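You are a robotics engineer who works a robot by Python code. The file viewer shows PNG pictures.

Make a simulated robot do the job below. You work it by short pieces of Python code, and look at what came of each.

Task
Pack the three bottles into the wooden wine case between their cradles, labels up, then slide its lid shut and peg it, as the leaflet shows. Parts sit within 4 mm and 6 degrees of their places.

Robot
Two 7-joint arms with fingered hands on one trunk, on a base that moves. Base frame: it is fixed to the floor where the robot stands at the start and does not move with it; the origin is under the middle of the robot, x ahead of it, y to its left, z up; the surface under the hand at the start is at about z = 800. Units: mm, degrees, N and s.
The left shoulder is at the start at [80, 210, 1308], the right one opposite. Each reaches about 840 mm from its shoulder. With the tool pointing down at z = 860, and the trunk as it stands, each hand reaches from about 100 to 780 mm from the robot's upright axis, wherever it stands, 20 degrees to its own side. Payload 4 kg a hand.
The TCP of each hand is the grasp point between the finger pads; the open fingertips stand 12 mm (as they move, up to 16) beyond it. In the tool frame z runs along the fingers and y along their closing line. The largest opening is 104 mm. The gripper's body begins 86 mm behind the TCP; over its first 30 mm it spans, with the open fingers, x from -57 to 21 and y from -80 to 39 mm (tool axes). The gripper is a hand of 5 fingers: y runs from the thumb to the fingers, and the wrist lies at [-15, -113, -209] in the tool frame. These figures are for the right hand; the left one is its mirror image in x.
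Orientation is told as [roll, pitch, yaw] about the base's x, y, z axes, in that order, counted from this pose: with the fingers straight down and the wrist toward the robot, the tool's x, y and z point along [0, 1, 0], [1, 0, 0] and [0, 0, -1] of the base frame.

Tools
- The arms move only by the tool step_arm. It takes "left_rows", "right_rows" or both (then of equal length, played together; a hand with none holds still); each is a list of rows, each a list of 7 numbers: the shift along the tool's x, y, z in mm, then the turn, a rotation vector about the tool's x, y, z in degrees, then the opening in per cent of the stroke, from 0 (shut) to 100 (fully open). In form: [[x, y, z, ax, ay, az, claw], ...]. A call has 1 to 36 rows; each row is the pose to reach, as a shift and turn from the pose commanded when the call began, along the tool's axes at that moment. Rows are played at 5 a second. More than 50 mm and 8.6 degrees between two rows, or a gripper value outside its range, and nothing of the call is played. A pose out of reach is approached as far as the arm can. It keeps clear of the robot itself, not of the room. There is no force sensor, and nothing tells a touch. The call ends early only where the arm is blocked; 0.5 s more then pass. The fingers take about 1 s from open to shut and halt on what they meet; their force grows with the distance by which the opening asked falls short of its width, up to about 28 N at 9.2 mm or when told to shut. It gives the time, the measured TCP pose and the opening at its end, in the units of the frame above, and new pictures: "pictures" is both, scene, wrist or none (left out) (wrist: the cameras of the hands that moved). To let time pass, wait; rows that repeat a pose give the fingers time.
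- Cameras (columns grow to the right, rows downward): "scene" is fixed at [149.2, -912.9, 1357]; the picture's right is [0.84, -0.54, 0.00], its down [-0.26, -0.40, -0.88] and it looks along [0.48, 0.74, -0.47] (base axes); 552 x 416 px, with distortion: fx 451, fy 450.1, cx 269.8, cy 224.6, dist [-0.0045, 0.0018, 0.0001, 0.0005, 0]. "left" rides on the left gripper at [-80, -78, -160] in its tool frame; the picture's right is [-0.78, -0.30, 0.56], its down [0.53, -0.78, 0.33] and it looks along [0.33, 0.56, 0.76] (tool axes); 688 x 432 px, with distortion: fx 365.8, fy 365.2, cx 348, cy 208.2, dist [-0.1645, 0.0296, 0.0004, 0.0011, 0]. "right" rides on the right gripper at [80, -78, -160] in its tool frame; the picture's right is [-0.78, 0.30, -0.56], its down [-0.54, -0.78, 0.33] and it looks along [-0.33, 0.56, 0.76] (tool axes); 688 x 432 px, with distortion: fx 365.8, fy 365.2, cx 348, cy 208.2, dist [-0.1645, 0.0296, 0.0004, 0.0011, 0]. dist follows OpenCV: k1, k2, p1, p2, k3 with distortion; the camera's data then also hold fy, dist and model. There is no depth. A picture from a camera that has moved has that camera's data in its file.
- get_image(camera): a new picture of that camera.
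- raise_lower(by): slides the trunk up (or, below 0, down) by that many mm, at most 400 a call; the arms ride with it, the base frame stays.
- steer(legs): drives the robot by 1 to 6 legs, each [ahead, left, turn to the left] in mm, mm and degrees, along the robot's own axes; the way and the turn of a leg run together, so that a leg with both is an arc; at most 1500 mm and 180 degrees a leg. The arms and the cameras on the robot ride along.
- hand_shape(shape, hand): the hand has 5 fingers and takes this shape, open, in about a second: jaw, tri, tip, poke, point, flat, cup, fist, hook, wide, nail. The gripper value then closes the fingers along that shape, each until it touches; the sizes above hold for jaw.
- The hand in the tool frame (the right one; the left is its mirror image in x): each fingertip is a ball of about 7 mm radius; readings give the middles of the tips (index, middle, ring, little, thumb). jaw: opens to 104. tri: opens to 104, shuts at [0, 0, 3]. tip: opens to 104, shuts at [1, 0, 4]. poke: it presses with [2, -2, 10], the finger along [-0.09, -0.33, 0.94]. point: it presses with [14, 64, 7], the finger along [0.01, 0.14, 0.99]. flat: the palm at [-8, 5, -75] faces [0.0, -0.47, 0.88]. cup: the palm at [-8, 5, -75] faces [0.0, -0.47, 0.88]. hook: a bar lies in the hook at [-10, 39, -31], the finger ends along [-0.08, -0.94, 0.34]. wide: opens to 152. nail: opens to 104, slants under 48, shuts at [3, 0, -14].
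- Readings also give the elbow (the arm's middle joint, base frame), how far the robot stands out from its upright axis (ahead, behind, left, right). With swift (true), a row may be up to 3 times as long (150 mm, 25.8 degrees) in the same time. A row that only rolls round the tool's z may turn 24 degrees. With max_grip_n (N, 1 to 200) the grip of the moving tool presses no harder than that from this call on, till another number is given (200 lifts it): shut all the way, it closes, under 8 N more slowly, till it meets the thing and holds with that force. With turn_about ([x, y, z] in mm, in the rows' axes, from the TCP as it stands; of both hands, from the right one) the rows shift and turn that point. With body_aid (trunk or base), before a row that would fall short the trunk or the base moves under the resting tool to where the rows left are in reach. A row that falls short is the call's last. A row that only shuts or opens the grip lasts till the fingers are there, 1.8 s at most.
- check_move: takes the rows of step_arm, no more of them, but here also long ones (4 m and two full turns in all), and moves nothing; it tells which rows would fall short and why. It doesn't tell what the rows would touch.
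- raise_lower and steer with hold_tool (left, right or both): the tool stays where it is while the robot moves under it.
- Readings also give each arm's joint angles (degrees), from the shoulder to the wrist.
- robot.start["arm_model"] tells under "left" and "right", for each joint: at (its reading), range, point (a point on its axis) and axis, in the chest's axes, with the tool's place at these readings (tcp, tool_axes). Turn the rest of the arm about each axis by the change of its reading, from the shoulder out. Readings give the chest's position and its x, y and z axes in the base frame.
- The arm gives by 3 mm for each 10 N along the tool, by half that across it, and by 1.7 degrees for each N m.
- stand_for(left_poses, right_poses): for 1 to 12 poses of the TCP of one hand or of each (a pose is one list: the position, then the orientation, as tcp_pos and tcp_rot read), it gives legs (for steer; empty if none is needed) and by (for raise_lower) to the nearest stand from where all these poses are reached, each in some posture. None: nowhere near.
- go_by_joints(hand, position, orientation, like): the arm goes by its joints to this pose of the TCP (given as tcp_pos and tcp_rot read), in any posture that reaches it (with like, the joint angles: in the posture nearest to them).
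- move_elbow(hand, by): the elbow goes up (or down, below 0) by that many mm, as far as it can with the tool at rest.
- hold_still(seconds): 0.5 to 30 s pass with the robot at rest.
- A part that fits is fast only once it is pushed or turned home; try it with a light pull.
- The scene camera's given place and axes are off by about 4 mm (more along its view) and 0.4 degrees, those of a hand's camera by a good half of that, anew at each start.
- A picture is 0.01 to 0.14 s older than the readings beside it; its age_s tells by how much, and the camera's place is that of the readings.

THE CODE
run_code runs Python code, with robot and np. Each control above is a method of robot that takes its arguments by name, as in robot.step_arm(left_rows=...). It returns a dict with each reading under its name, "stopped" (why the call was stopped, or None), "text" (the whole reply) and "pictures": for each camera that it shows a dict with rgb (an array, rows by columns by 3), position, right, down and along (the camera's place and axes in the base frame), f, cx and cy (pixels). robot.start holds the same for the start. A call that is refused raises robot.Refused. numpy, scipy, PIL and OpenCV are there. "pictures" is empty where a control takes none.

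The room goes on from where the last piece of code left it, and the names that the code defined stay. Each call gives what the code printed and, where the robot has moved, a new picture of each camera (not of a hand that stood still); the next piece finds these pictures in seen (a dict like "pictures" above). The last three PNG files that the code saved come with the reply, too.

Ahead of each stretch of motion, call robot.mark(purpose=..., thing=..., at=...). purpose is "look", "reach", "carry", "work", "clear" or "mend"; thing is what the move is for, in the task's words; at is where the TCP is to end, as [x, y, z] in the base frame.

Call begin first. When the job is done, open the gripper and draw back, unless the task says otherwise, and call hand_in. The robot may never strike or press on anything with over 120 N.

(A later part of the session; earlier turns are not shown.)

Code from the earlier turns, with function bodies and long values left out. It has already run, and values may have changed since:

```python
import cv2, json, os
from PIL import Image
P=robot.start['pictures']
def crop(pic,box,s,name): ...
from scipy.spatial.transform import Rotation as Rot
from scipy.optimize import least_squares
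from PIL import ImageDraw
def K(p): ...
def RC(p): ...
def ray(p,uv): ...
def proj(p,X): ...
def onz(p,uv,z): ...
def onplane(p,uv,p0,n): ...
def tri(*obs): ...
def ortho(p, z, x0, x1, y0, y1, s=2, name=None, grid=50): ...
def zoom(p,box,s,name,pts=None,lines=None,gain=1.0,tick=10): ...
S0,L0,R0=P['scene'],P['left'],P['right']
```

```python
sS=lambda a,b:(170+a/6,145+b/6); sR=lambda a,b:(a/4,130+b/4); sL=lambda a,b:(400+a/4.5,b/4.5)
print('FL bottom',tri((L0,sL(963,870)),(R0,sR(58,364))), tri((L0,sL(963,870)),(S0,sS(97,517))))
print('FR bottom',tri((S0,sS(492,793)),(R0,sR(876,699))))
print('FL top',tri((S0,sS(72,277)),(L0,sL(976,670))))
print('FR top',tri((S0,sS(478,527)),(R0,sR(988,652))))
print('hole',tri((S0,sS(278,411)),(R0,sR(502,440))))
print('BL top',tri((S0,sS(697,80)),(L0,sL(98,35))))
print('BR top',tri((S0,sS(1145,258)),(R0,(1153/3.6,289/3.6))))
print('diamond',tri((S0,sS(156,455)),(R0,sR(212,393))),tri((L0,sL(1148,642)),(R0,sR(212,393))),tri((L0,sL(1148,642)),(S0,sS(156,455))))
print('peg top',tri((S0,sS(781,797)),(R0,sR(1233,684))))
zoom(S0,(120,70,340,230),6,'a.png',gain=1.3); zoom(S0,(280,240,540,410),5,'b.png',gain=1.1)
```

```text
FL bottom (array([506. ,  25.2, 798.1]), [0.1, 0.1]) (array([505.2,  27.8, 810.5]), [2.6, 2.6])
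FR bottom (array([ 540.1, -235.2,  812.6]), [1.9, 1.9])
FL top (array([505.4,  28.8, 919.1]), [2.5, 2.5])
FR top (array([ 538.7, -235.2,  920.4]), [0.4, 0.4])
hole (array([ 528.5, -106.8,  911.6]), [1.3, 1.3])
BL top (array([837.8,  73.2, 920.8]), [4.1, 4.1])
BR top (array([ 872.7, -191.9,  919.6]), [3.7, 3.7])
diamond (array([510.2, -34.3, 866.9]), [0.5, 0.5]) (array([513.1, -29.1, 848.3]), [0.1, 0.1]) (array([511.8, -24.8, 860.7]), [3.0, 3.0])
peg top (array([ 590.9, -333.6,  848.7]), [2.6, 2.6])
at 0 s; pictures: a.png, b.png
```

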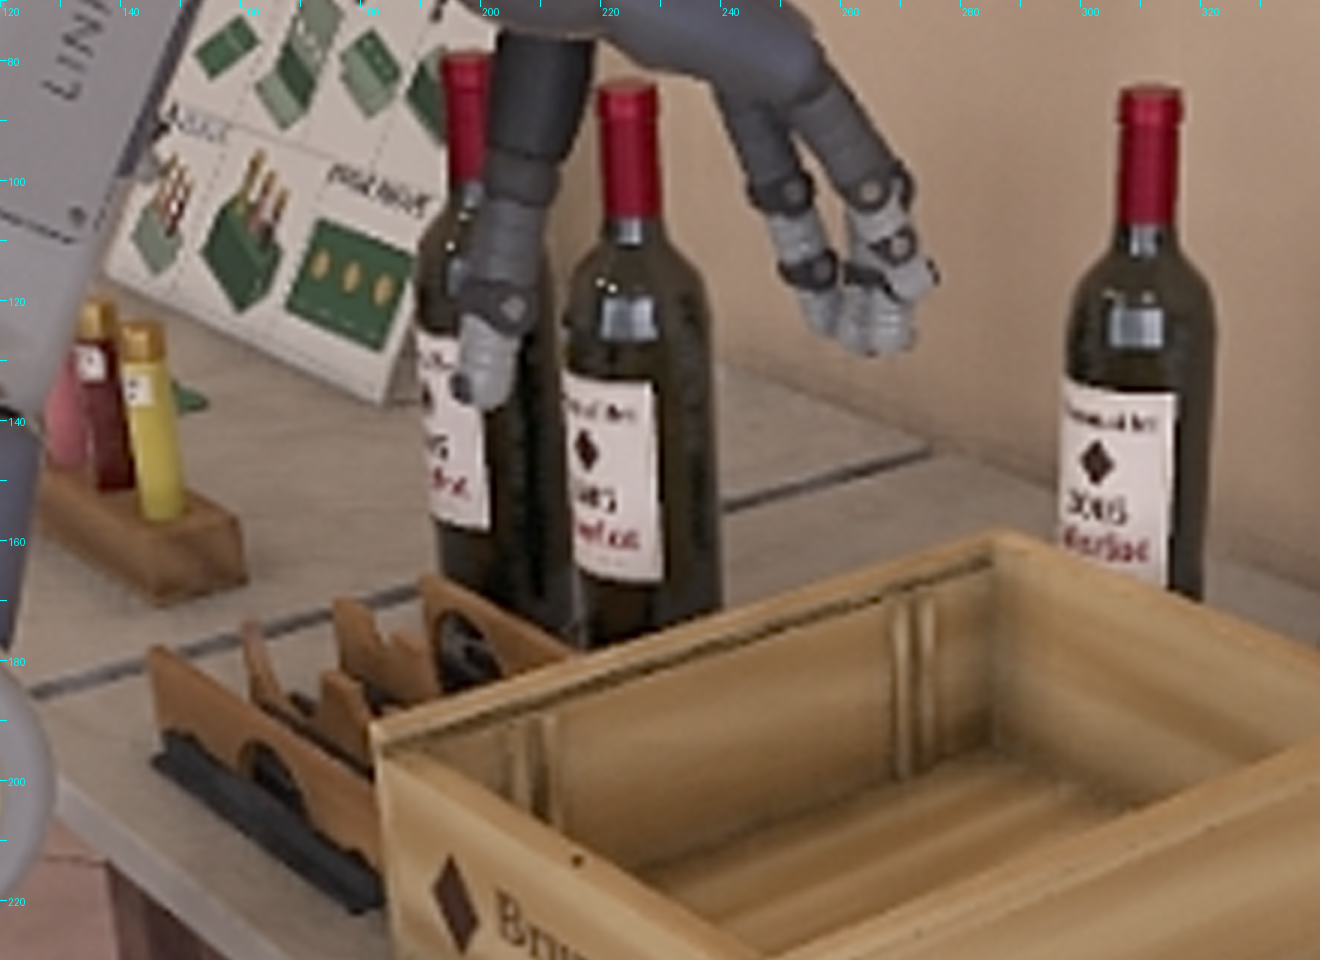

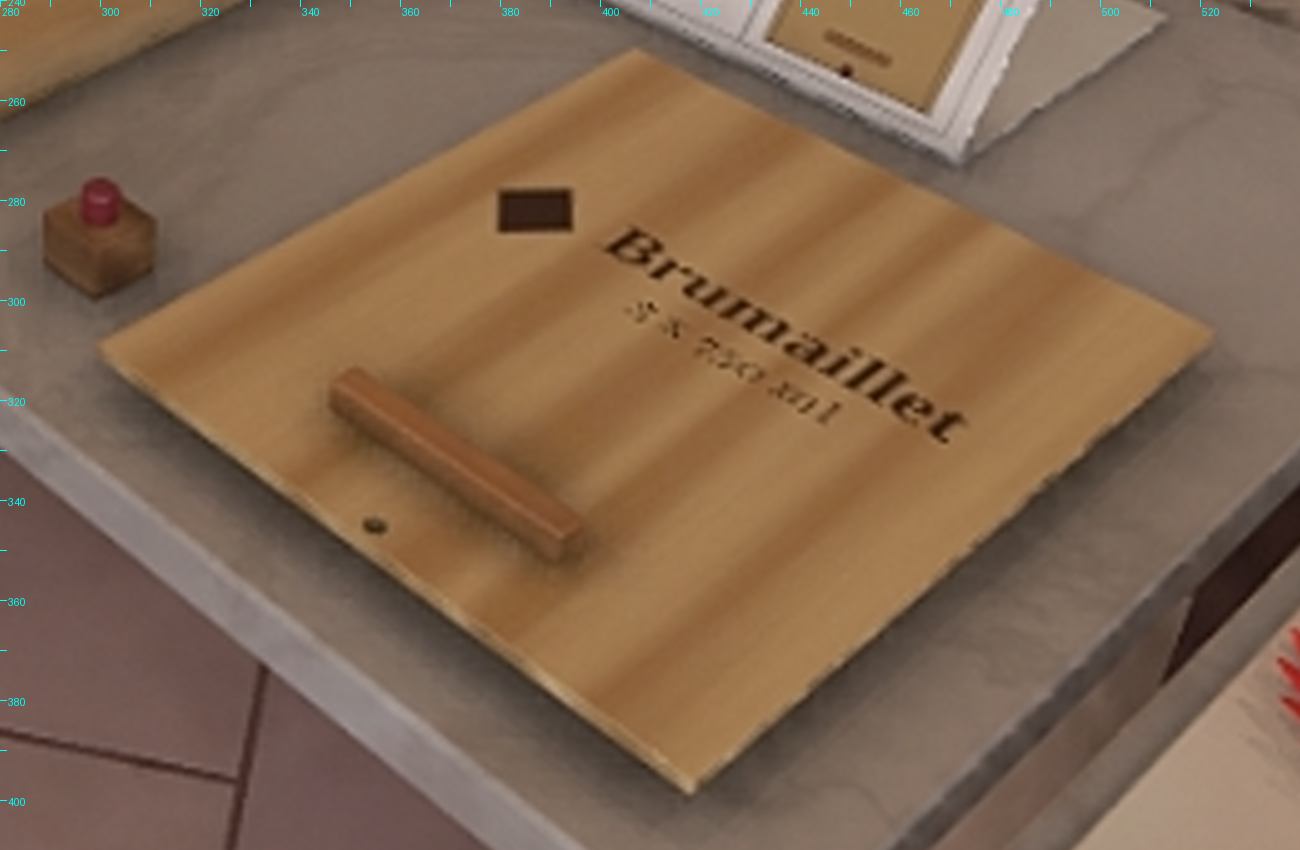

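```python
zoom(L0,(345,180,485,320),8,'a.png',gain=1.3); zoom(L0,(460,85,600,225),8,'b.png',gain=1.3); zoom(S0,(135,155,225,230),12,'c.png',gain=1.4)
```

```text
at 0 s; pictures: a.png, b.png, c.png
```

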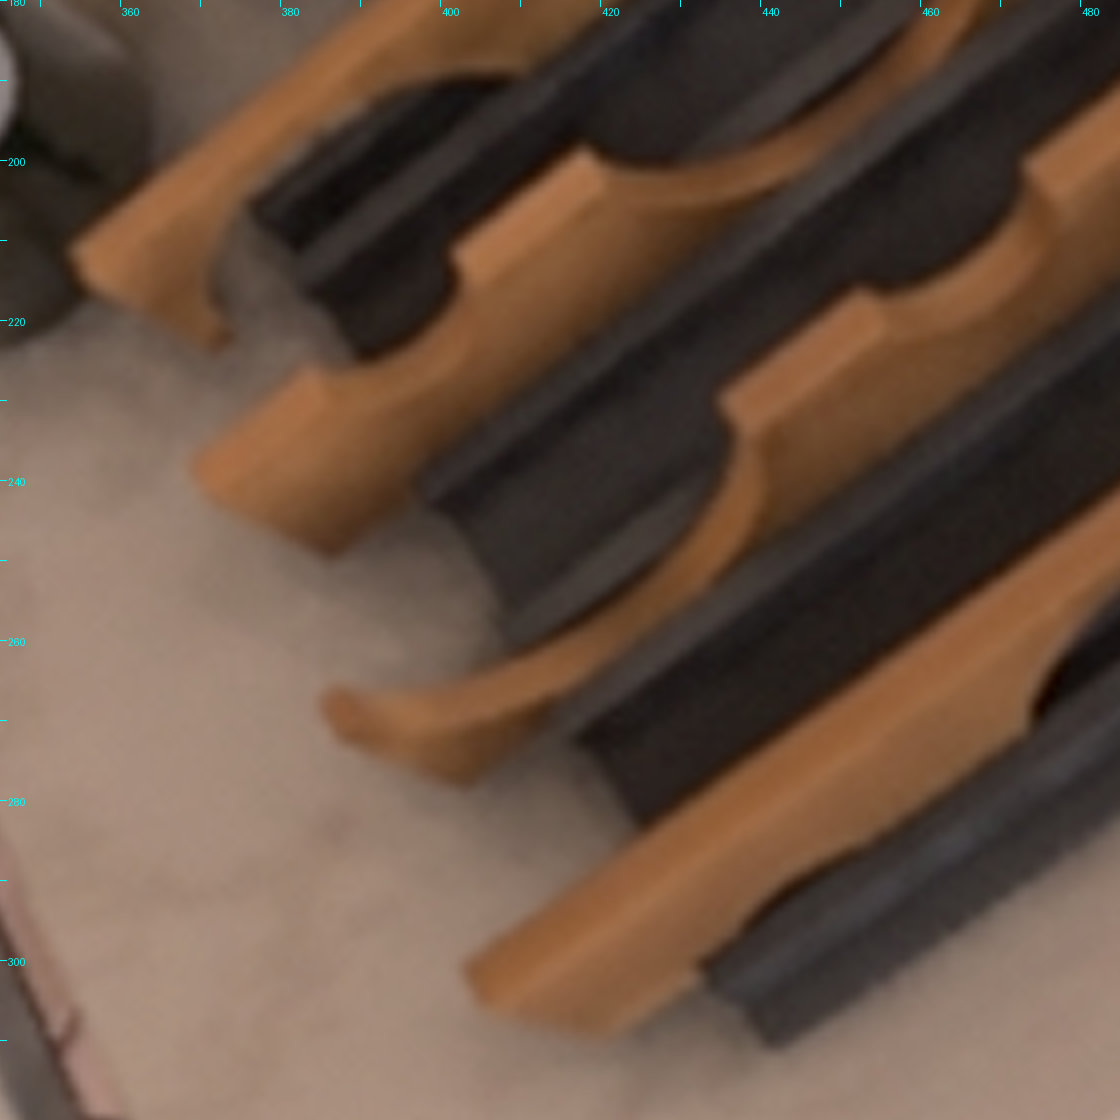

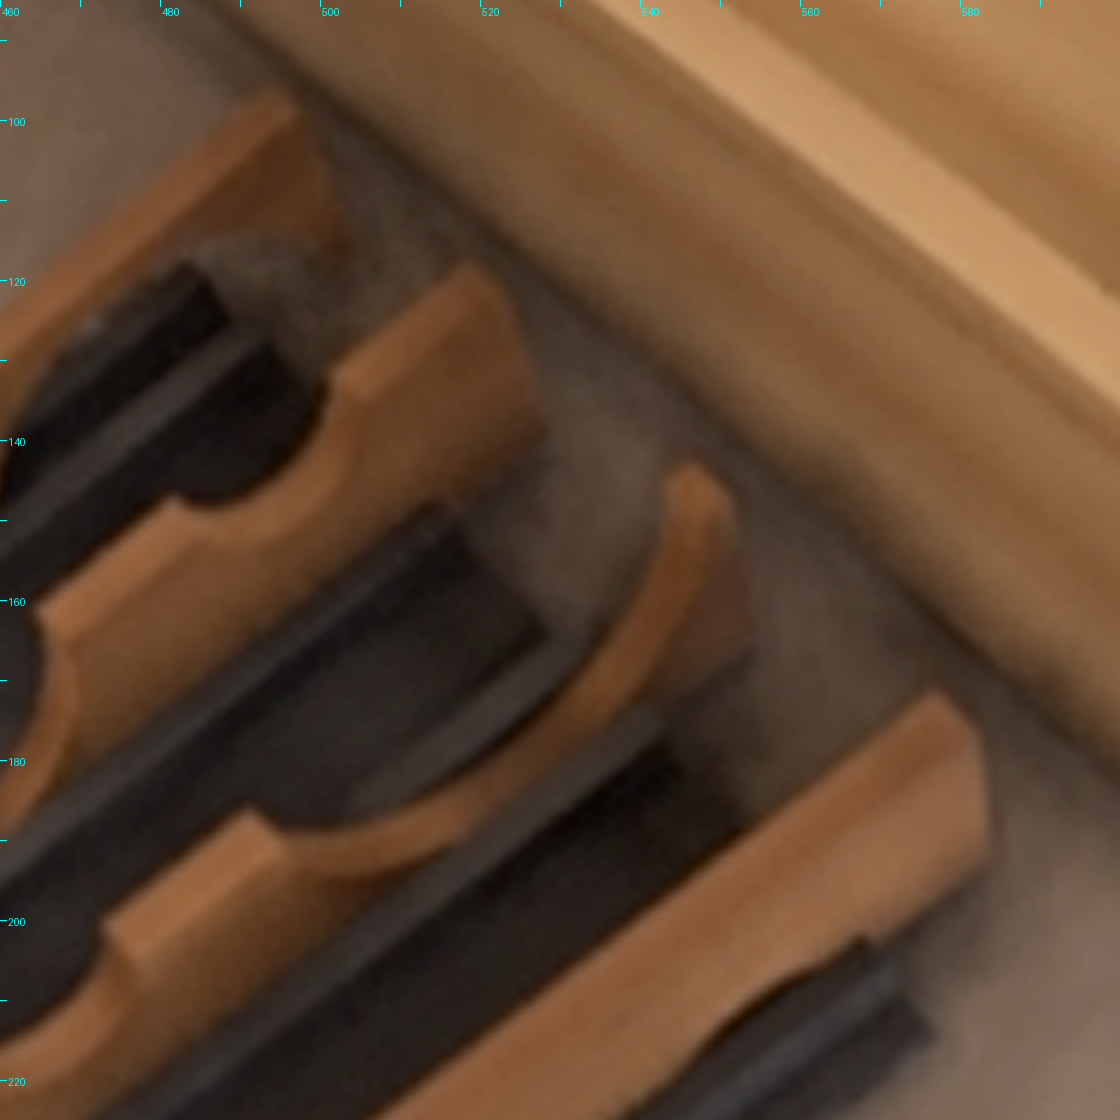

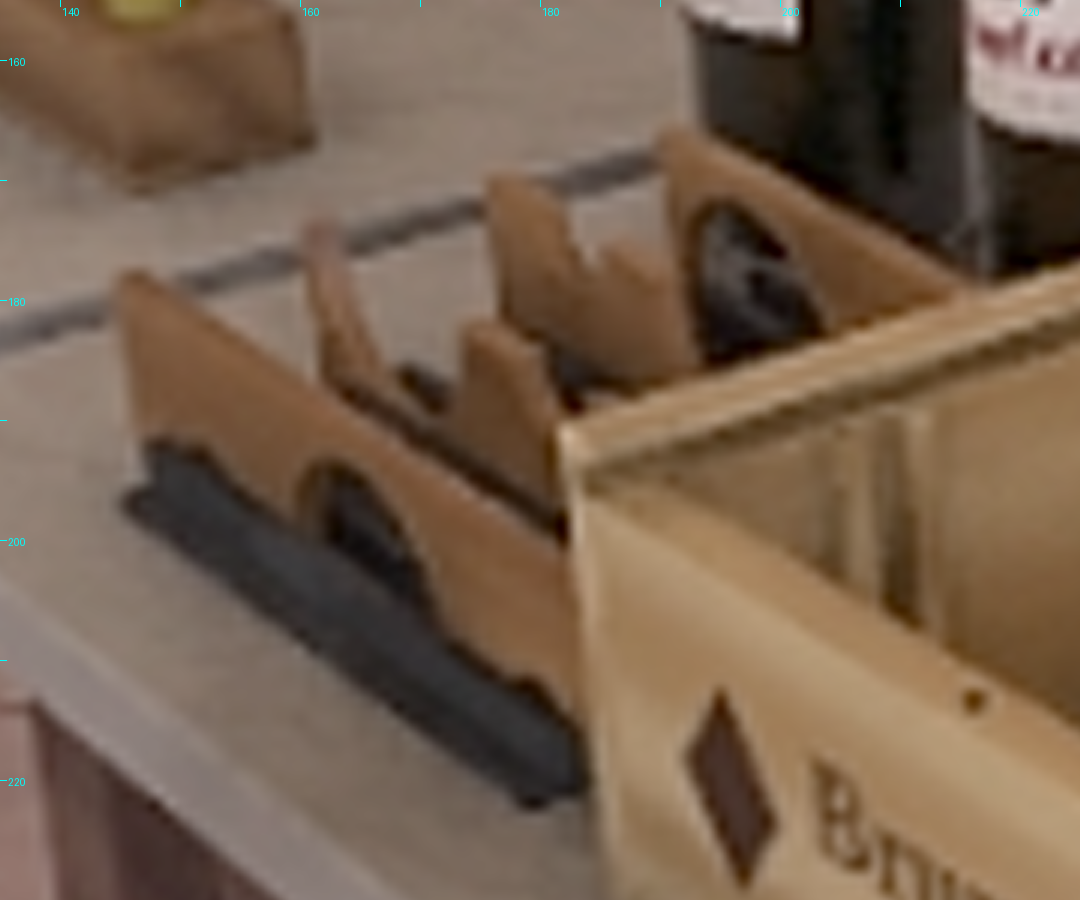

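```python
CAL={k:np.zeros(6) for k in ('scene','left','right')}
def cal(p,c):
    R=RC(p); q=dict(p)
    q['position']=np.array(p['position'],float)+R.T@c[:3]
    R2=Rot.from_rotvec(np.radians(c[3:])).as_matrix()@R
    q['right'],q['down'],q['along']=R2
    return q
PIC={'S0':('scene',S0),'L0':('left',L0),'R0':('right',R0)}
def C(n): return cal(PIC[n][1],CAL[PIC[n][0]])
za=lambda x0,y0,s:(lambda a,b:(x0+a/s,y0+b/s))
la=za(345,180,8); lb=za(460,85,8); sc=za(135,155,12); sb=za(120,70,6); sl=za(280,240,5)
lc=lambda a,b:(170+(a+.5)/4-.5,(b+.5)/4-.5)
rb=lambda a,b:((a+.5)/3.6-.5,(b+.5)/3.6-.5)
OBS={
'FLb':[('L0',sL(963,870)),('R0',sR(58,364)),('S0',sS(97,517))],
'FRb':[('S0',sS(492,793)),('R0',sR(876,699))],
'FLt':[('S0',sc(560,425)),('L0',sL(976,670))],
'FRt':[('S0',sS(478,527)),('R0',sR(988,652))],
'hole':[('S0',sc(973,700)),('R0',sR(502,440))],
'BLt':[('S0',sS(697,80)),('L0',sL(98,35))],
'BRt':[('S0',sS(1145,258)),('R0',rb(1153,289))],
'dia':[('S0',sc(732,788)),('R0',sR(212,393)),('L0',sL(1148,642))],
'peg':[('S0',sS(781,797)),('R0',sR(1233,684))],
'c1':[('S0',sc(131,273)),('L0',la(474,986))],
'c2':[('S0',sc(315,220)),('L0',la(329,715))],
'c3':[('S0',sc(505,174)),('L0',la(199,478))],
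'c4':[('S0',sc(675,130)),('L0',la(77,268))],
'rackFL':[('S0',sc(122,505)),('L0',la(775,1050))],
'rackFR':[('S0',sc(530,808)),('L0',lb(935,1035))],
'b2top':[('S0',sb(628,86)),('L0',lc(350,106))],
'b1top':[('S0',sb(470,58)),('L0',lc(87,440))],
'b2dia':[('S0',sb(586,450)),('L0',lc(766,494))],
'liddia':[('S0',sl(535,211)),('R0',(377,245.5))],
}
def BA(OBS,extra=None,verbose=True):
    names=list(OBS); X0=np.array([tri(*[(C(n),uv) for n,uv in OBS[k]])[0] for k in names])
    cams=['scene','left','right']
    sig={'scene':np.array([3,3,5,.3,.3,.3]),'left':np.array([1.5,1.5,2.5,.17,.17,.17]),'right':np.array([1.5,1.5,2.5,.17,.17,.17])}
    def res(x):
        cs={c:x[6*i:6*i+6] for i,c in enumerate(cams)}; X=x[18:].reshape(-1,3); r=[cs[c]/sig[c] for c in cams]
        Q={n:cal(p,cs[c]) for n,(c,p) in PIC.items()}
        for k,Xk in zip(names,X):
            for n,uv in OBS[k]: r.append((proj(Q[n],Xk)[0]-uv)/0.45)
        if extra: r.append(extra(dict(zip(names,X)),Q))
        return np.concatenate(r)
    s=least_squares(res,np.concatenate([CAL[c] for c in cams]+[X0.ravel()]),loss='soft_l1',f_scale=2)
    for i,c in enumerate(cams): CAL[c]=s.x[6*i:6*i+6].copy()
    X=dict(zip(names,s.x[18:].reshape(-1,3)))
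    if verbose:
        for c in cams: print(c,np.round(CAL[c],2).tolist())
        for k in names: print(k,X[k],[(n,np.round(proj(C(n),X[k])[0]-uv,1).tolist()) for n,uv in OBS[k]])
    return X
def ex(X,Q):
    zt=np.array([X[k][2] for k in ('FLt','FRt','BLt','BRt')]); zb=np.array([X[k][2] for k in ('FLb','FRb','rackFL','rackFR')])
    return np.concatenate([(zt-zt.mean())/.5,(zb-zb.mean())/.8,[(X['b1top'][2]-X['b2top'][2])/.5]])
X=BA(OBS,ex)
```

```text
scene [0.25, 1.23, -0.72, 0.46, 0.04, 0.05]
left [0.53, -0.45, 1.14, 0.02, -0.07, -0.02]
right [-0.28, -0.33, -3.12, -0.07, -0.06, 0.01]
FLb [504.8  25.8 802. ] [('L0', [0.1, 0.0]), ('R0', [0.1, -0.1]), ('S0', [-0.2, -0.4])]
FRb [ 540.6 -235.8  802.4] [('S0', [-0.3, 0.1]), ('R0', [0.1, -0.1])]
FLt [505.4  27.  912.2] [('S0', [0.2, -0.0]), ('L0', [0.0, 0.1])]
FRt [ 540.1 -236.3  912.1] [('S0', [1.0, -0.5]), ('R0', [-0.3, 0.3])]
hole [ 529.6 -103.7  900.3] [('S0', [0.0, -0.0]), ('R0', [-0.0, 0.0])]
BLt [840.1  72.1 912.4] [('S0', [0.4, -0.0]), ('L0', [0.1, 0.3])]
BRt [ 878.2 -190.   912. ] [('S0', [0.1, -0.8]), ('R0', [-0.1, 0.2])]
dia [511.9 -28.  851.9] [('S0', [0.1, 0.4]), ('R0', [-0.2, -0.0]), ('L0', [0.0, -0.2])]
peg [ 591.6 -335.8  840.6] [('S0', [-0.3, 0.1]), ('R0', [0.2, -0.1])]
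c1 [502.2 296.4 850.8] [('S0', [-0.1, 0.0]), ('L0', [-0.0, -0.0])]
c2 [551.4 300.9 852.6] [('S0', [0.2, -0.1]), ('L0', [0.0, 0.1])]
c3 [601.9 307.2 850.7] [('S0', [-0.3, 0.2]), ('L0', [-0.1, -0.2])]
c4 [651.7 314.2 850. ] [('S0', [-0.2, 0.1]), ('L0', [-0.0, -0.1])]
rackFL [485.  272.  802.5] [('S0', [-0.0, 0.2]), ('L0', [-0.0, -0.0])]
rackFR [506.8  74.1 802.7] [('S0', [-0.1, 0.3]), ('L0', [-0.1, -0.0])]
b2top [ 739.1  233.8 1098.8] [('S0', [0.0, 0.2]), ('L0', [-0.0, 0.0])]
b1top [ 708.7  340.7 1098.7] [('S0', [-0.0, -0.3]), ('L0', [0.0, 0.0])]
b2dia [703.2 225.8 932.8] [('S0', [-0.0, 0.0]), ('L0', [-0.0, -0.0])]
liddia [ 741.3 -424.   824.8] [('S0', [-0.4, 0.3]), ('R0', [0.3, -0.3])]
at 0 s; pictures: none, as the robot has not moved
```

```python
L=C('L0');Rr=C('R0');S=C('S0')
def fr(o,yaw):
    R=Rot.from_euler('z',yaw,degrees=True).as_matrix(); o=np.array(o,float)
    return (lambda *p:o+np.array(p[0] if len(p)==1 else p,float)@R.T),(lambda X:(np.array(X)-o)@R)
rk,irk=fr([0,0,0],6.0)
for n,pts in {'c1':[la(461,969),la(487,1003),lb(936,687),lb(968,722)],
 'c2':[la(318,700),la(340,733),la(718,402),la(742,432),la(862,286),la(886,322),lb(100,925),lb(127,955),lb(250,806),lb(280,840),lb(690,458),lb(718,487)],
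 'c3':[la(188,463),la(210,492),la(303,366),la(327,397),la(452,252),la(472,280),la(583,146),la(606,175),lb(33,607),lb(178,494),lb(328,375),lb(468,258),lb(493,285)],
 'c4':[la(66,255),la(88,283),lb(276,88),lb(298,112)]}.items():
    print(n,[irk(onz(L,p,851)).round(1).tolist()[:2] for p in pts])
# bottoms of front faces
for n,u,pts in [('c1',526,[la(605,1038),lb(990,852)]),('c2',576,[la(470,788),lb(755,648),lb(500,795),la(1000,305)]),('c3',626.5,[la(335,560),lb(548,430)]),('c4',677,[la(225,355)])]:
    print(n,[irk(onplane(L,p,rk(u,0,0),rk(1,0,0))).round(1).tolist() for p in pts])
cs,ics=fr((X['FLt']+X['FRt'])/2*[1,1,0],7.65)
for k in ('FLb','FRb','FLt','FRt','BLt','BRt','hole'): print(k,ics(X[k]))
print('lid',[onz(S,p,824.8) for p in [sl(98,345),sl(637,47),sl(1217,333),sl(692,785),sl(375,525)]])
zoom(R0,(10,115,90,200),12,'a.png',gain=1.6); zoom(R0,(110,0,190,85),12,'b.png',gain=1.6); zoom(R0,(205,70,335,310),5,'c.png',gain=1.6)
```

```text
c1 [[533.7, 242.8], [527.0, 241.7], [535.7, -2.5], [529.0, -2.1]]
c2 [[584.0, 242.6], [577.1, 241.9], [583.9, 163.3], [577.5, 162.8], [584.9, 135.4], [577.7, 135.7], [584.9, 106.0], [578.3, 105.6], [585.3, 78.2], [578.0, 78.1], [585.6, -1.9], [579.3, -1.6]]
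c3 [[633.9, 243.0], [626.7, 242.0], [634.9, 217.1], [627.4, 216.2], [634.5, 185.5], [627.9, 185.3], [634.9, 158.0], [627.9, 157.7], [635.6, 83.2], [635.2, 55.1], [634.9, 26.1], [635.5, -1.5], [628.9, -1.0]]
c4 [[683.8, 244.7], [676.0, 243.5], [683.7, -1.5], [677.1, -0.9]]
c1 [[526.0, 241.4, 808.4], [526.0, -1.6, 810.3]]
c2 [[576.0, 241.5, 805.8], [576.0, 0.4, 805.1], [576.0, 46.6, 820.6], [576.0, 121.4, 835.3]]
c3 [[626.5, 242.6, 806.1], [626.5, -0.7, 808.9]]
c4 [[677.0, 242.5, 803.6]]
FLb [ -0.4 131.7 802. ]
FRb [   0.2 -132.3  802.4]
FLt [  0.3 132.8 912.2]
FRt [  -0.3 -132.8  912.1]
BLt [338.1 132.9 912.4]
BRt [ 341.  -131.9  912. ]
hole [  7.    0.  900.3]
lid [array([ 547.1, -396.7,  824.8]), array([ 872.1, -359.2,  824.8]), array([ 898.5, -614.7,  824.8]), array([ 574.6, -650.1,  824.8]), array([ 569.4, -521.1,  824.8])]
at 0 s; pictures: a.png, b.png, c.png
```

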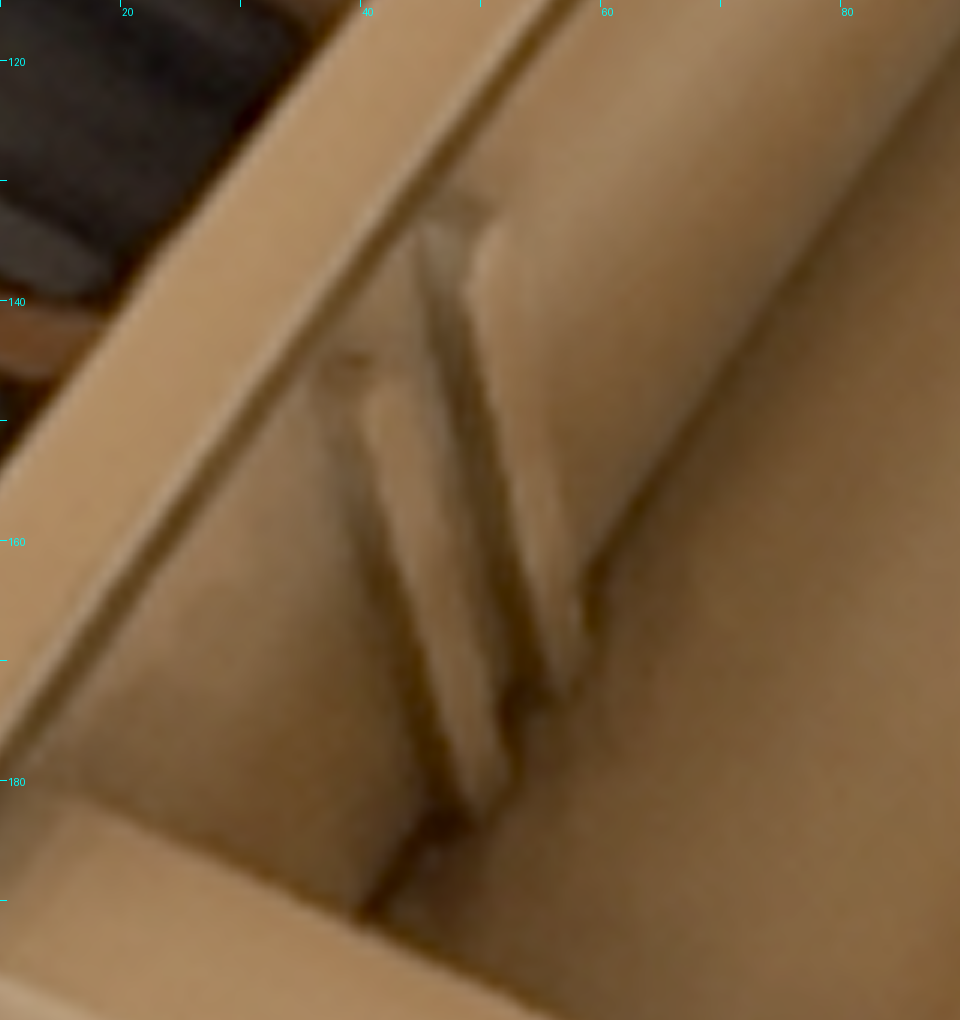

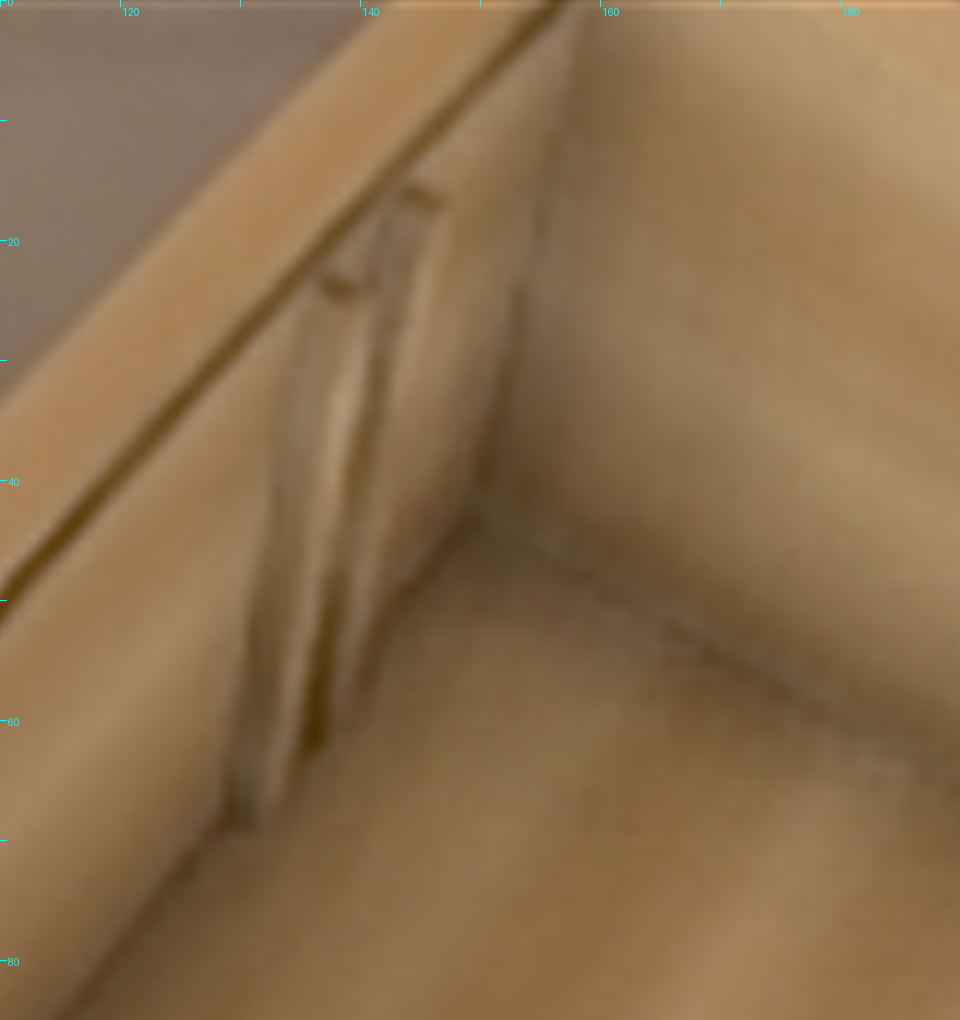

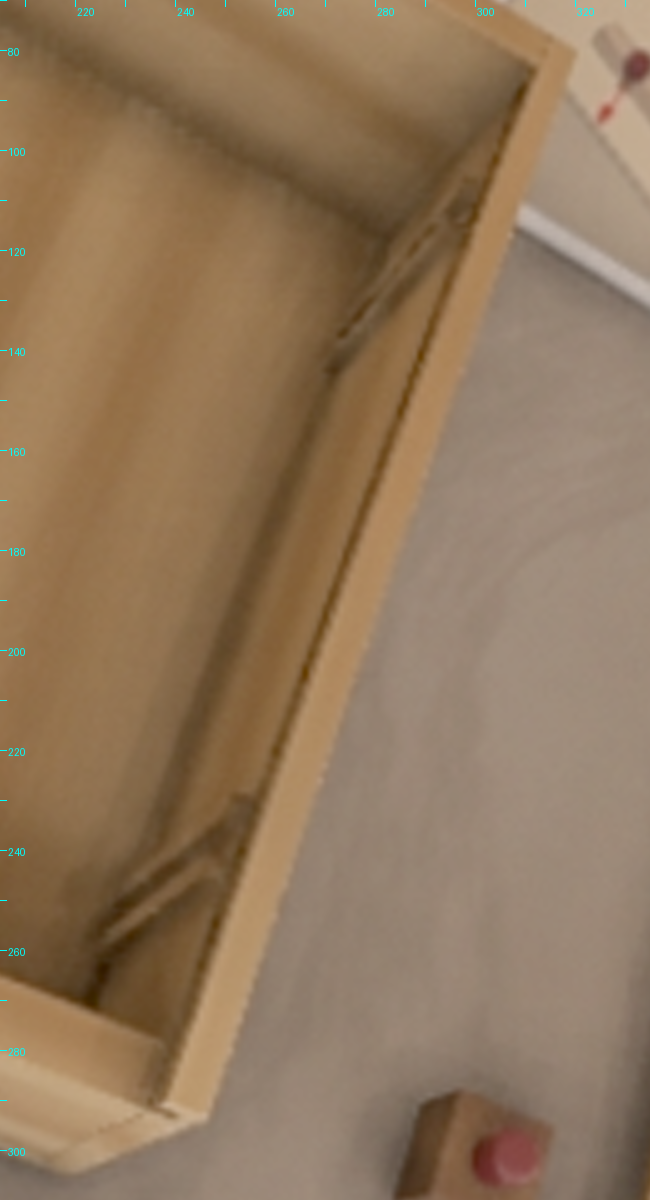

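```python
ra=za(10,115,12); rb2=za(110,0,12); rc=za(205,70,5)
def wall(p,uv,v): return ics(onplane(p,uv,cs(0,v,0),cs(0,1,0)-cs(0,0,0))).round(1).tolist()
print('top inner edge',[ics(onz(Rr,p,912)).round(1).tolist() for p in [ra(0,722),ra(535,0),rb2(0,585),rc(160,1103),rc(535,65),ra(0,470),ra(358,0)]])
print('front wall inner edge',[ics(onz(Rr,p,900.3)).round(1).tolist() for p in [ra(75,790),ra(565,1020),rc(0,975),rc(165,1043),rc(0,1040)]])
print('floor edge v=123',[wall(Rr,p,123) for p in [ra(370,910),ra(600,560),ra(960,50),rb2(70,1015),rb2(470,510)]])
print('ribs face v=117',[wall(Rr,p,117) for p in [ra(362,420),ra(405,385),ra(478,820),ra(515,775),ra(468,290),ra(500,225),ra(560,698),ra(590,655)]])
print('back ribs v=117',[wall(Rr,p,117) for p in [rb2(330,410),rb2(355,305),rb2(260,828),rb2(280,795),rb2(410,300),rb2(440,212),rb2(335,735)]])
print('scene',[wall(S,p,117) for p in [sS(602,165),sS(605,325),sS(627,160),sS(630,315),sS(225,280),sS(252,275)]])
print('right ribs',[wall(Rr,p,-117) for p in [rc(100,945),rc(95,925),rc(210,868),rc(225,815),rc(328,375),rc(335,345),rc(445,218),rc(455,195)]])
```

```text
top inner edge [[14.3, 121.9, 912.0], [90.1, 121.8, 912.0], [197.9, 121.4, 912.0], [-1.3, -121.9, 912.0], [325.7, -122.0, 912.0], [32.5, 133.5, 912.0], [82.7, 133.8, 912.0]]
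front wall inner edge [[15.3, 118.6, 900.3], [15.5, 75.8, 900.3], [14.9, -83.0, 900.3], [14.5, -121.6, 900.3], [1.9, -87.9, 900.3]]
floor edge v=123 [[43.9, 123.0, 806.7], [87.8, 123.0, 806.9], [160.2, 123.0, 806.3], [228.0, 123.0, 806.9], [325.7, 123.0, 808.9]]
ribs face v=117 [[54.3, 117.0, 899.6], [60.1, 117.0, 896.3], [55.2, 117.0, 812.6], [61.8, 117.0, 810.5], [69.9, 117.0, 897.4], [75.3, 117.0, 900.4], [70.6, 117.0, 812.0], [76.3, 117.0, 811.5]]
back ribs v=117 [[259.6, 117.0, 887.5], [260.8, 117.0, 902.7], [261.0, 117.0, 813.0], [265.4, 117.0, 814.9], [275.7, 117.0, 891.6], [278.8, 117.0, 902.8], [279.4, 117.0, 812.7]]
scene [[264.6, 117.0, 893.7], [266.5, 117.0, 812.8], [279.6, 117.0, 892.2], [282.0, 117.0, 813.3], [61.4, 117.0, 896.3], [74.6, 117.0, 894.7]]
right ribs [[57.4, -117.0, 813.3], [67.8, -117.0, 795.9], [54.2, -117.0, 905.2], [69.0, -117.0, 901.5], [252.2, -117.0, 823.2], [270.2, -117.0, 815.1], [266.5, -117.0, 897.3], [275.2, -117.0, 898.5]]
at 0 s; pictures: none, as the robot has not moved
```

```python
from scipy.spatial.transform import Slerp
RT0=np.array([[0,1,0],[1,0,0],[0,0,-1.]]).T
def rpy2R(r): return Rot.from_euler('xyz',r,degrees=True).as_matrix()@RT0
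def R2rpy(R): return Rot.from_matrix(R@RT0.T).as_euler('xyz',degrees=True)
def rot(ax,deg):
    a={'x':[1,0,0],'y':[0,1,0],'z':[0,0,1]}[ax] if isinstance(ax,str) else ax
    a=np.array(a,float); return Rot.from_rotvec(np.radians(deg)*a/np.linalg.norm(a)).as_matrix()
AM=robot.start['arm_model']
def fk(h,q,chest=None):
    m=AM[h]; R=np.eye(3); t=np.zeros(3); pts=[]
    for i in range(7):
        p=np.array(m['point'][i]); pts.append(R@p+t)
        Ri=rot(m['axis'][i],q[i]-m['at'][i]); t=R@(p-Ri@p)+t; R=R@Ri
    T=np.array(m['tool_axes']).T; u,s,vt=np.linalg.svd(T); T=u@vt
    pos=R@np.array(m['tcp'])+t; Rt=R@T; pts=np.array(pts)
    if chest is not None: c,Rc=chest; return Rc@pos+c,Rc@Rt,pts@Rc.T+c
    return pos,Rt,pts
def ik(h,pos,R,q0,chest,w=0.02):
    rg=np.array(AM[h]['range']); q0=np.clip(q0,rg[:,0]+.01,rg[:,1]-.01)
    def res(q):
        p,Rt,_=fk(h,q,chest); return np.concatenate([p-pos,np.degrees(Rot.from_matrix(Rt@R.T).as_rotvec())*3,w*(q-q0)])
    s=least_squares(res,q0,bounds=(rg[:,0],rg[:,1])); return s.x,np.linalg.norm(s.fun[:6])
ST=robot.start
def meas(h,r=None):
    r=r or ST; return np.array(r[h+'_tcp_pos'],float),rpy2R(r[h+'_tcp_rot'])
def chest(r=None):
    r=r or ST; return np.array(r['chest position'],float),np.array(r['chest axes'],float).T
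CMD={h:meas(h) for h in ('left','right')}; GR={'left':100.,'right':100.}
def ang(A,B): return np.degrees(np.linalg.norm(Rot.from_matrix(A.T@B).as_rotvec()))
def plan(h,wps,v=42,w=7.5,blend=40,acc=3,start=None,g0=None):
    """wps: (pos,R,grip[,speed mm/row]); returns list of (pos,R,grip), corners rounded, eased ends"""
    p0,R0_=start or CMD[h]; W=[(np.array(p0,float),R0_,GR[h] if g0 is None else g0,v)]
    for x in wps: W.append((np.array(x[0],float),x[1] if x[1] is not None else W[-1][1],x[2] if len(x)>2 and x[2] is not None else W[-1][2],x[3] if len(x)>3 else v))
    ds=0.02; Ps=[];Qs=[];Gs=[]
    for a,b in zip(W[:-1],W[1:]):
        T=max(np.linalg.norm(b[0]-a[0])/b[3],ang(a[1],b[1])/(w*min(1,b[3]/20)),abs(b[2]-a[2])/20,ds)
        t=np.linspace(0,1,int(np.ceil(T/ds)),endpoint=False)
        Ps.append(a[0]+np.outer(t,b[0]-a[0])); Gs.append(a[2]+t*(b[2]-a[2]))
        Qs.append(Slerp([0,1],Rot.from_matrix([a[1],b[1]]))(t).as_quat())
    Ps=np.vstack(Ps+[W[-1][0]]); Gs=np.concatenate(Gs+[[W[-1][2]]]); Qs=np.vstack(Qs+[Rot.from_matrix(W[-1][1]).as_quat()])
    for i in range(1,len(Qs)):
        if Qs[i]@Qs[i-1]<0: Qs[i]*=-1
    A=np.hstack([Ps,Qs,Gs[:,None]]); k=max(1,int(blend/v*2/ds))
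    A=np.vstack([np.repeat(A[:1],k,0),A,np.repeat(A[-1:],k,0)])
    A=np.stack([np.convolve(A[:,j],np.ones(k)/k,'valid') for j in range(8)],1)
    n=int(np.ceil((len(A)-1)*ds)); idx=np.round(np.linspace(0,len(A)-1,n+1)[1:]).astype(int)
    return [(A[i,:3],Rot.from_quat(A[i,3:7]).as_matrix(),float(np.clip(A[i,7],0,100))) for i in idx]
def torows(h,seq,base=None):
    p0,R0_=base or CMD[h]
    return [[float(x) for x in np.concatenate([R0_.T@(p-p0),np.degrees(Rot.from_matrix(R0_.T@R).as_rotvec()),[g]])] for p,R,g in seq]
def report(r,hands=('left','right')):
    print('t',r['time'],'stopped',r['stopped'])
    for h in hands:
        p,R=meas(h,r); print(h,p,np.array(r[h+'_tcp_rot']),'w',r[h+'_width'],'err',p-CMD[h][0],np.round(np.degrees(Rot.from_matrix(R@CMD[h][1].T).as_rotvec()),2).tolist(),'q',np.array(r[h+'_joint angles']),'elb',r[h+'_elbow'])
def play(left=None,right=None,**kw):
    global ST
    seqs={h:list(s) for h,s in (('left',left),('right',right)) if s}
    n=max(len(s) for s in seqs.values())
    for h in seqs: seqs[h]+=[seqs[h][-1]]*(n-len(seqs[h]))
    for i in range(0,n,36):
        a={h+'_rows':torows(h,s[i:i+36]) for h,s in seqs.items()}
        r=robot.step_arm(**a,**kw); ST=r
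        for h,s in seqs.items(): e=s[i:i+36][-1]; CMD[h]=(e[0].copy(),e[1].copy()); GR[h]=e[2]
        if r['stopped']: print(r['text']); break
    report(r,seqs); return r
def check(left=None,right=None):
    seqs={h:list(s) for h,s in (('left',left),('right',right)) if s}
    n=max(len(s) for s in seqs.values())
    for h in seqs: seqs[h]+=[seqs[h][-1]]*(n-len(seqs[h]))
    idx=np.unique(np.round(np.linspace(0,n-1,min(n,36))).astype(int))
    r=robot.check_move(**{h+'_rows':torows(h,[s[i] for i in idx]) for h,s in seqs.items()}); print(n,'rows:',r['text'][:700]); return r
print(fk('left',ST['left_joint angles'],chest())[0],fk('right',ST['right_joint angles'],chest())[0])
# bottles
b3=onz(S,sb(1151,94),1098.8); print('b3 top',b3,'b3 base front',onz(L,sL(60,225),802))
def on_cyl(p,uv,c,r):
    o,d=ray(p,uv); a=d[0]**2+d[1]**2; b=2*((o[:2]-c[:2])@d[:2]); cc=((o[:2]-c[:2])**2).sum()-r*r
    t=(-b-np.sqrt(b*b-4*a*cc))/(2*a); Xp=o+t*d; return np.degrees(np.arctan2(*(c[:2]-Xp[:2])[::-1])),Xp[2]
B1,B2,B3=X['b1top'],X['b2top'],b3
print('b2 dia',on_cyl(L,lc(766,494),B2,37.5),on_cyl(S,sb(586,450),B2,37.5),'right edge',on_cyl(S,sb(657,480),B2,37.5))
print('b1 right edge',on_cyl(S,sb(488,480),B1,37.5),'b3 dia',on_cyl(S,sb(1097,462),B3,37.5),'right edge',on_cyl(S,sb(1172,480),B3,37.5))
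PROF=[(0,35),(4,37.5),(190,37.5),(200,35.5),(210,30),(220,20),(228,15),(237,14.5),(297,15.5)]
def bot_lines(p,base,axis,prof=PROF):
    base=np.array(base,float); axis=np.array(axis,float); out=[]
    e1=np.cross(axis,p['position']-base); e1/=np.linalg.norm(e1); e2=np.cross(e1,axis); t=np.linspace(0,2*np.pi,40)
    for hh,r in prof: out.append(base+axis*hh+r*(np.outer(np.cos(t),e1)+np.outer(np.sin(t),e2)))
    return out
zoom(L,(230,0,440,190),6,'a.png',lines=bot_lines(L,[*B2[:2],802],[0,0,1]),gain=1.5)
zoom(S,(180,70,330,185),8,'b.png',lines=bot_lines(S,[*B2[:2],802],[0,0,1])+bot_lines(S,[*B3[:2],802],[0,0,1]),gain=1.3)
zoom(L,(350,0,450,70),10,'c.png',lines=bot_lines(L,[*B3[:2],802],[0,0,1]),gain=1.5)
```

```text
[ 444.3  224.  1097.9] [ 509.6 -228.5 1130. ]
b3 top [ 933.4   91.  1098.8] b3 base front [907.8 111.6 802. ]
b2 dia (np.float64(12.572763739138459), np.float64(933.4417528245026)) (np.float64(13.873606783358973), np.float64(933.1954076823258)) right edge (np.float64(70.75433740305895), np.float64(921.2297894546161))
b1 right edge (np.float64(56.11583013858157), np.float64(896.0165455560068)) b3 dia (np.float64(23.47333600128454), np.float64(933.6271996796353)) right edge (np.float64(80.82765790346544), np.float64(925.7665507907498))
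at 0 s; pictures: a.png, b.png, c.png
```

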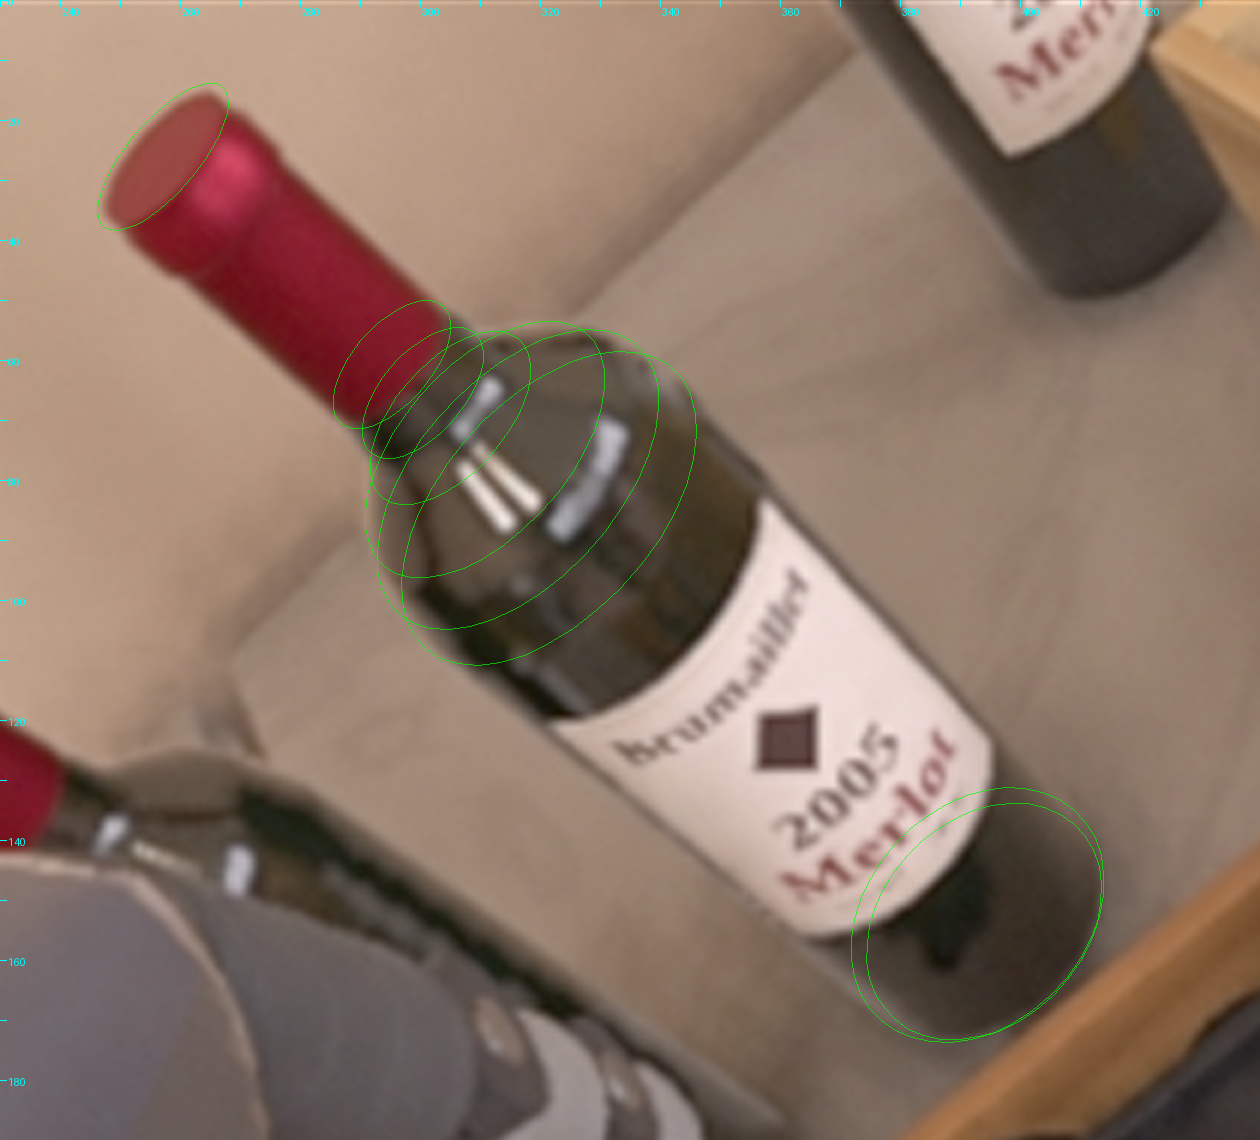

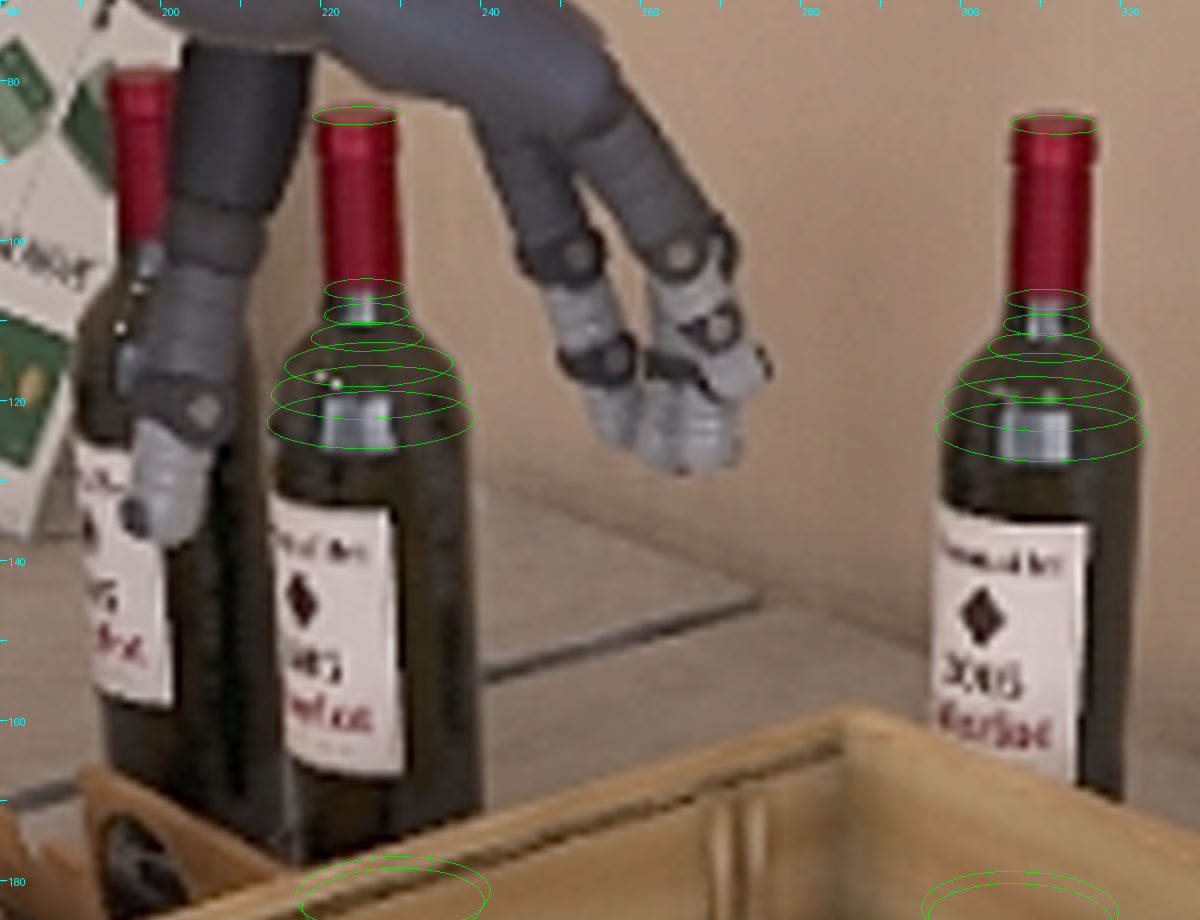

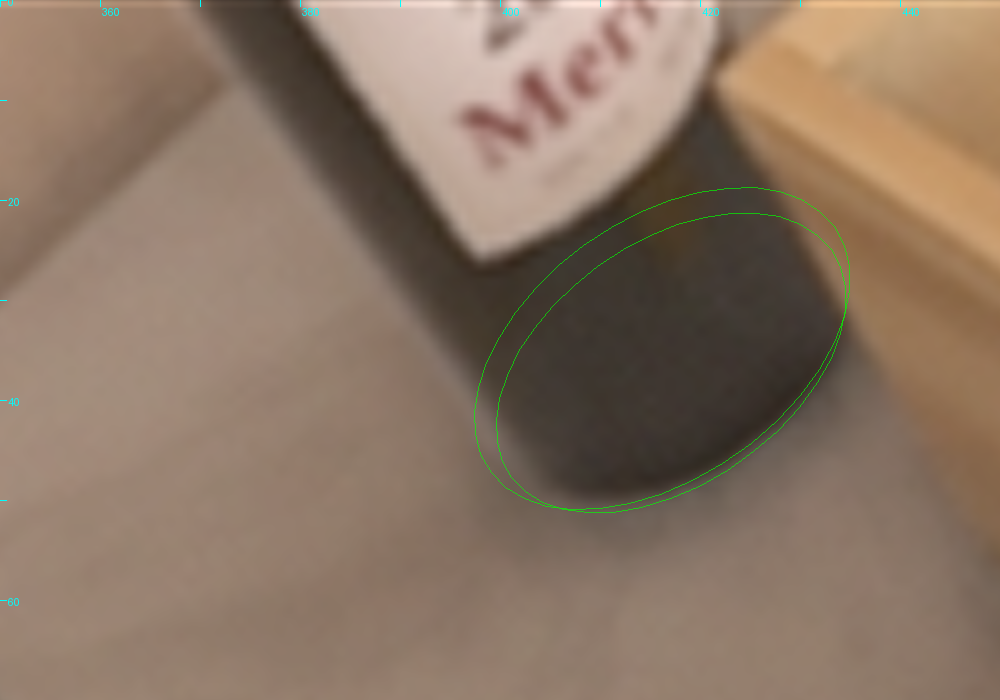

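```python
robot.mark(purpose='reach',thing='lower front cradle',at=[563,207,841])
r=robot.steer(legs=[[170,-20,0]]); ST=r; print(r['text'])
for h in CMD: CMD[h]=meas(h)
```

```text
time: 2.2
left_tcp_pos: [619.3, 202.5, 1096.0]
left_tcp_rot: [-0.1, 0.0, -0.2]
left_width: 103.6
left_shape: jaw
left_fingertips: [[-5.6, 58.5, 2.7], [11.4, 59.1, 4.2], [27.6, 60.0, -0.1], [43.1, 56.8, -18.9], [0.4, -59.0, 1.8]]
left_joint angles: [7.3, 28.4, -0.8, 122.7, 4.7, -114.2, -3.2]
left_elbow: [373.9, 205.2, 1035.4]
right_tcp_pos: [682.9, -250.2, 1127.7]
right_tcp_rot: [0.1, 0.1, -0.2]
right_width: 103.8
right_shape: jaw
right_fingertips: [[5.7, 57.8, 3.0], [-11.0, 59.7, 4.0], [-28.5, 58.9, 1.2], [-43.4, 57.1, -18.5], [0.1, -58.8, 1.8]]
right_joint angles: [11.5, 41.5, -6.7, 108.2, 8.1, -112.2, 0.7]
right_elbow: [429.1, -267.8, 1070.1]
trunk travel left (down, up): [-683.0, 157.0]
robot x, y, heading: [169.9, -20.3, -0.1]
stands out: [589.0, 270.0, 286.0, 299.0]
chest position: [174.1, -20.6, 1308.4]
chest axes: [[1.0, -0.0033, -0.003], [0.0033, 1.0, 0.0002], [0.003, -0.0002, 1.0]]
at 2 s; pictures: scene, right, left
```

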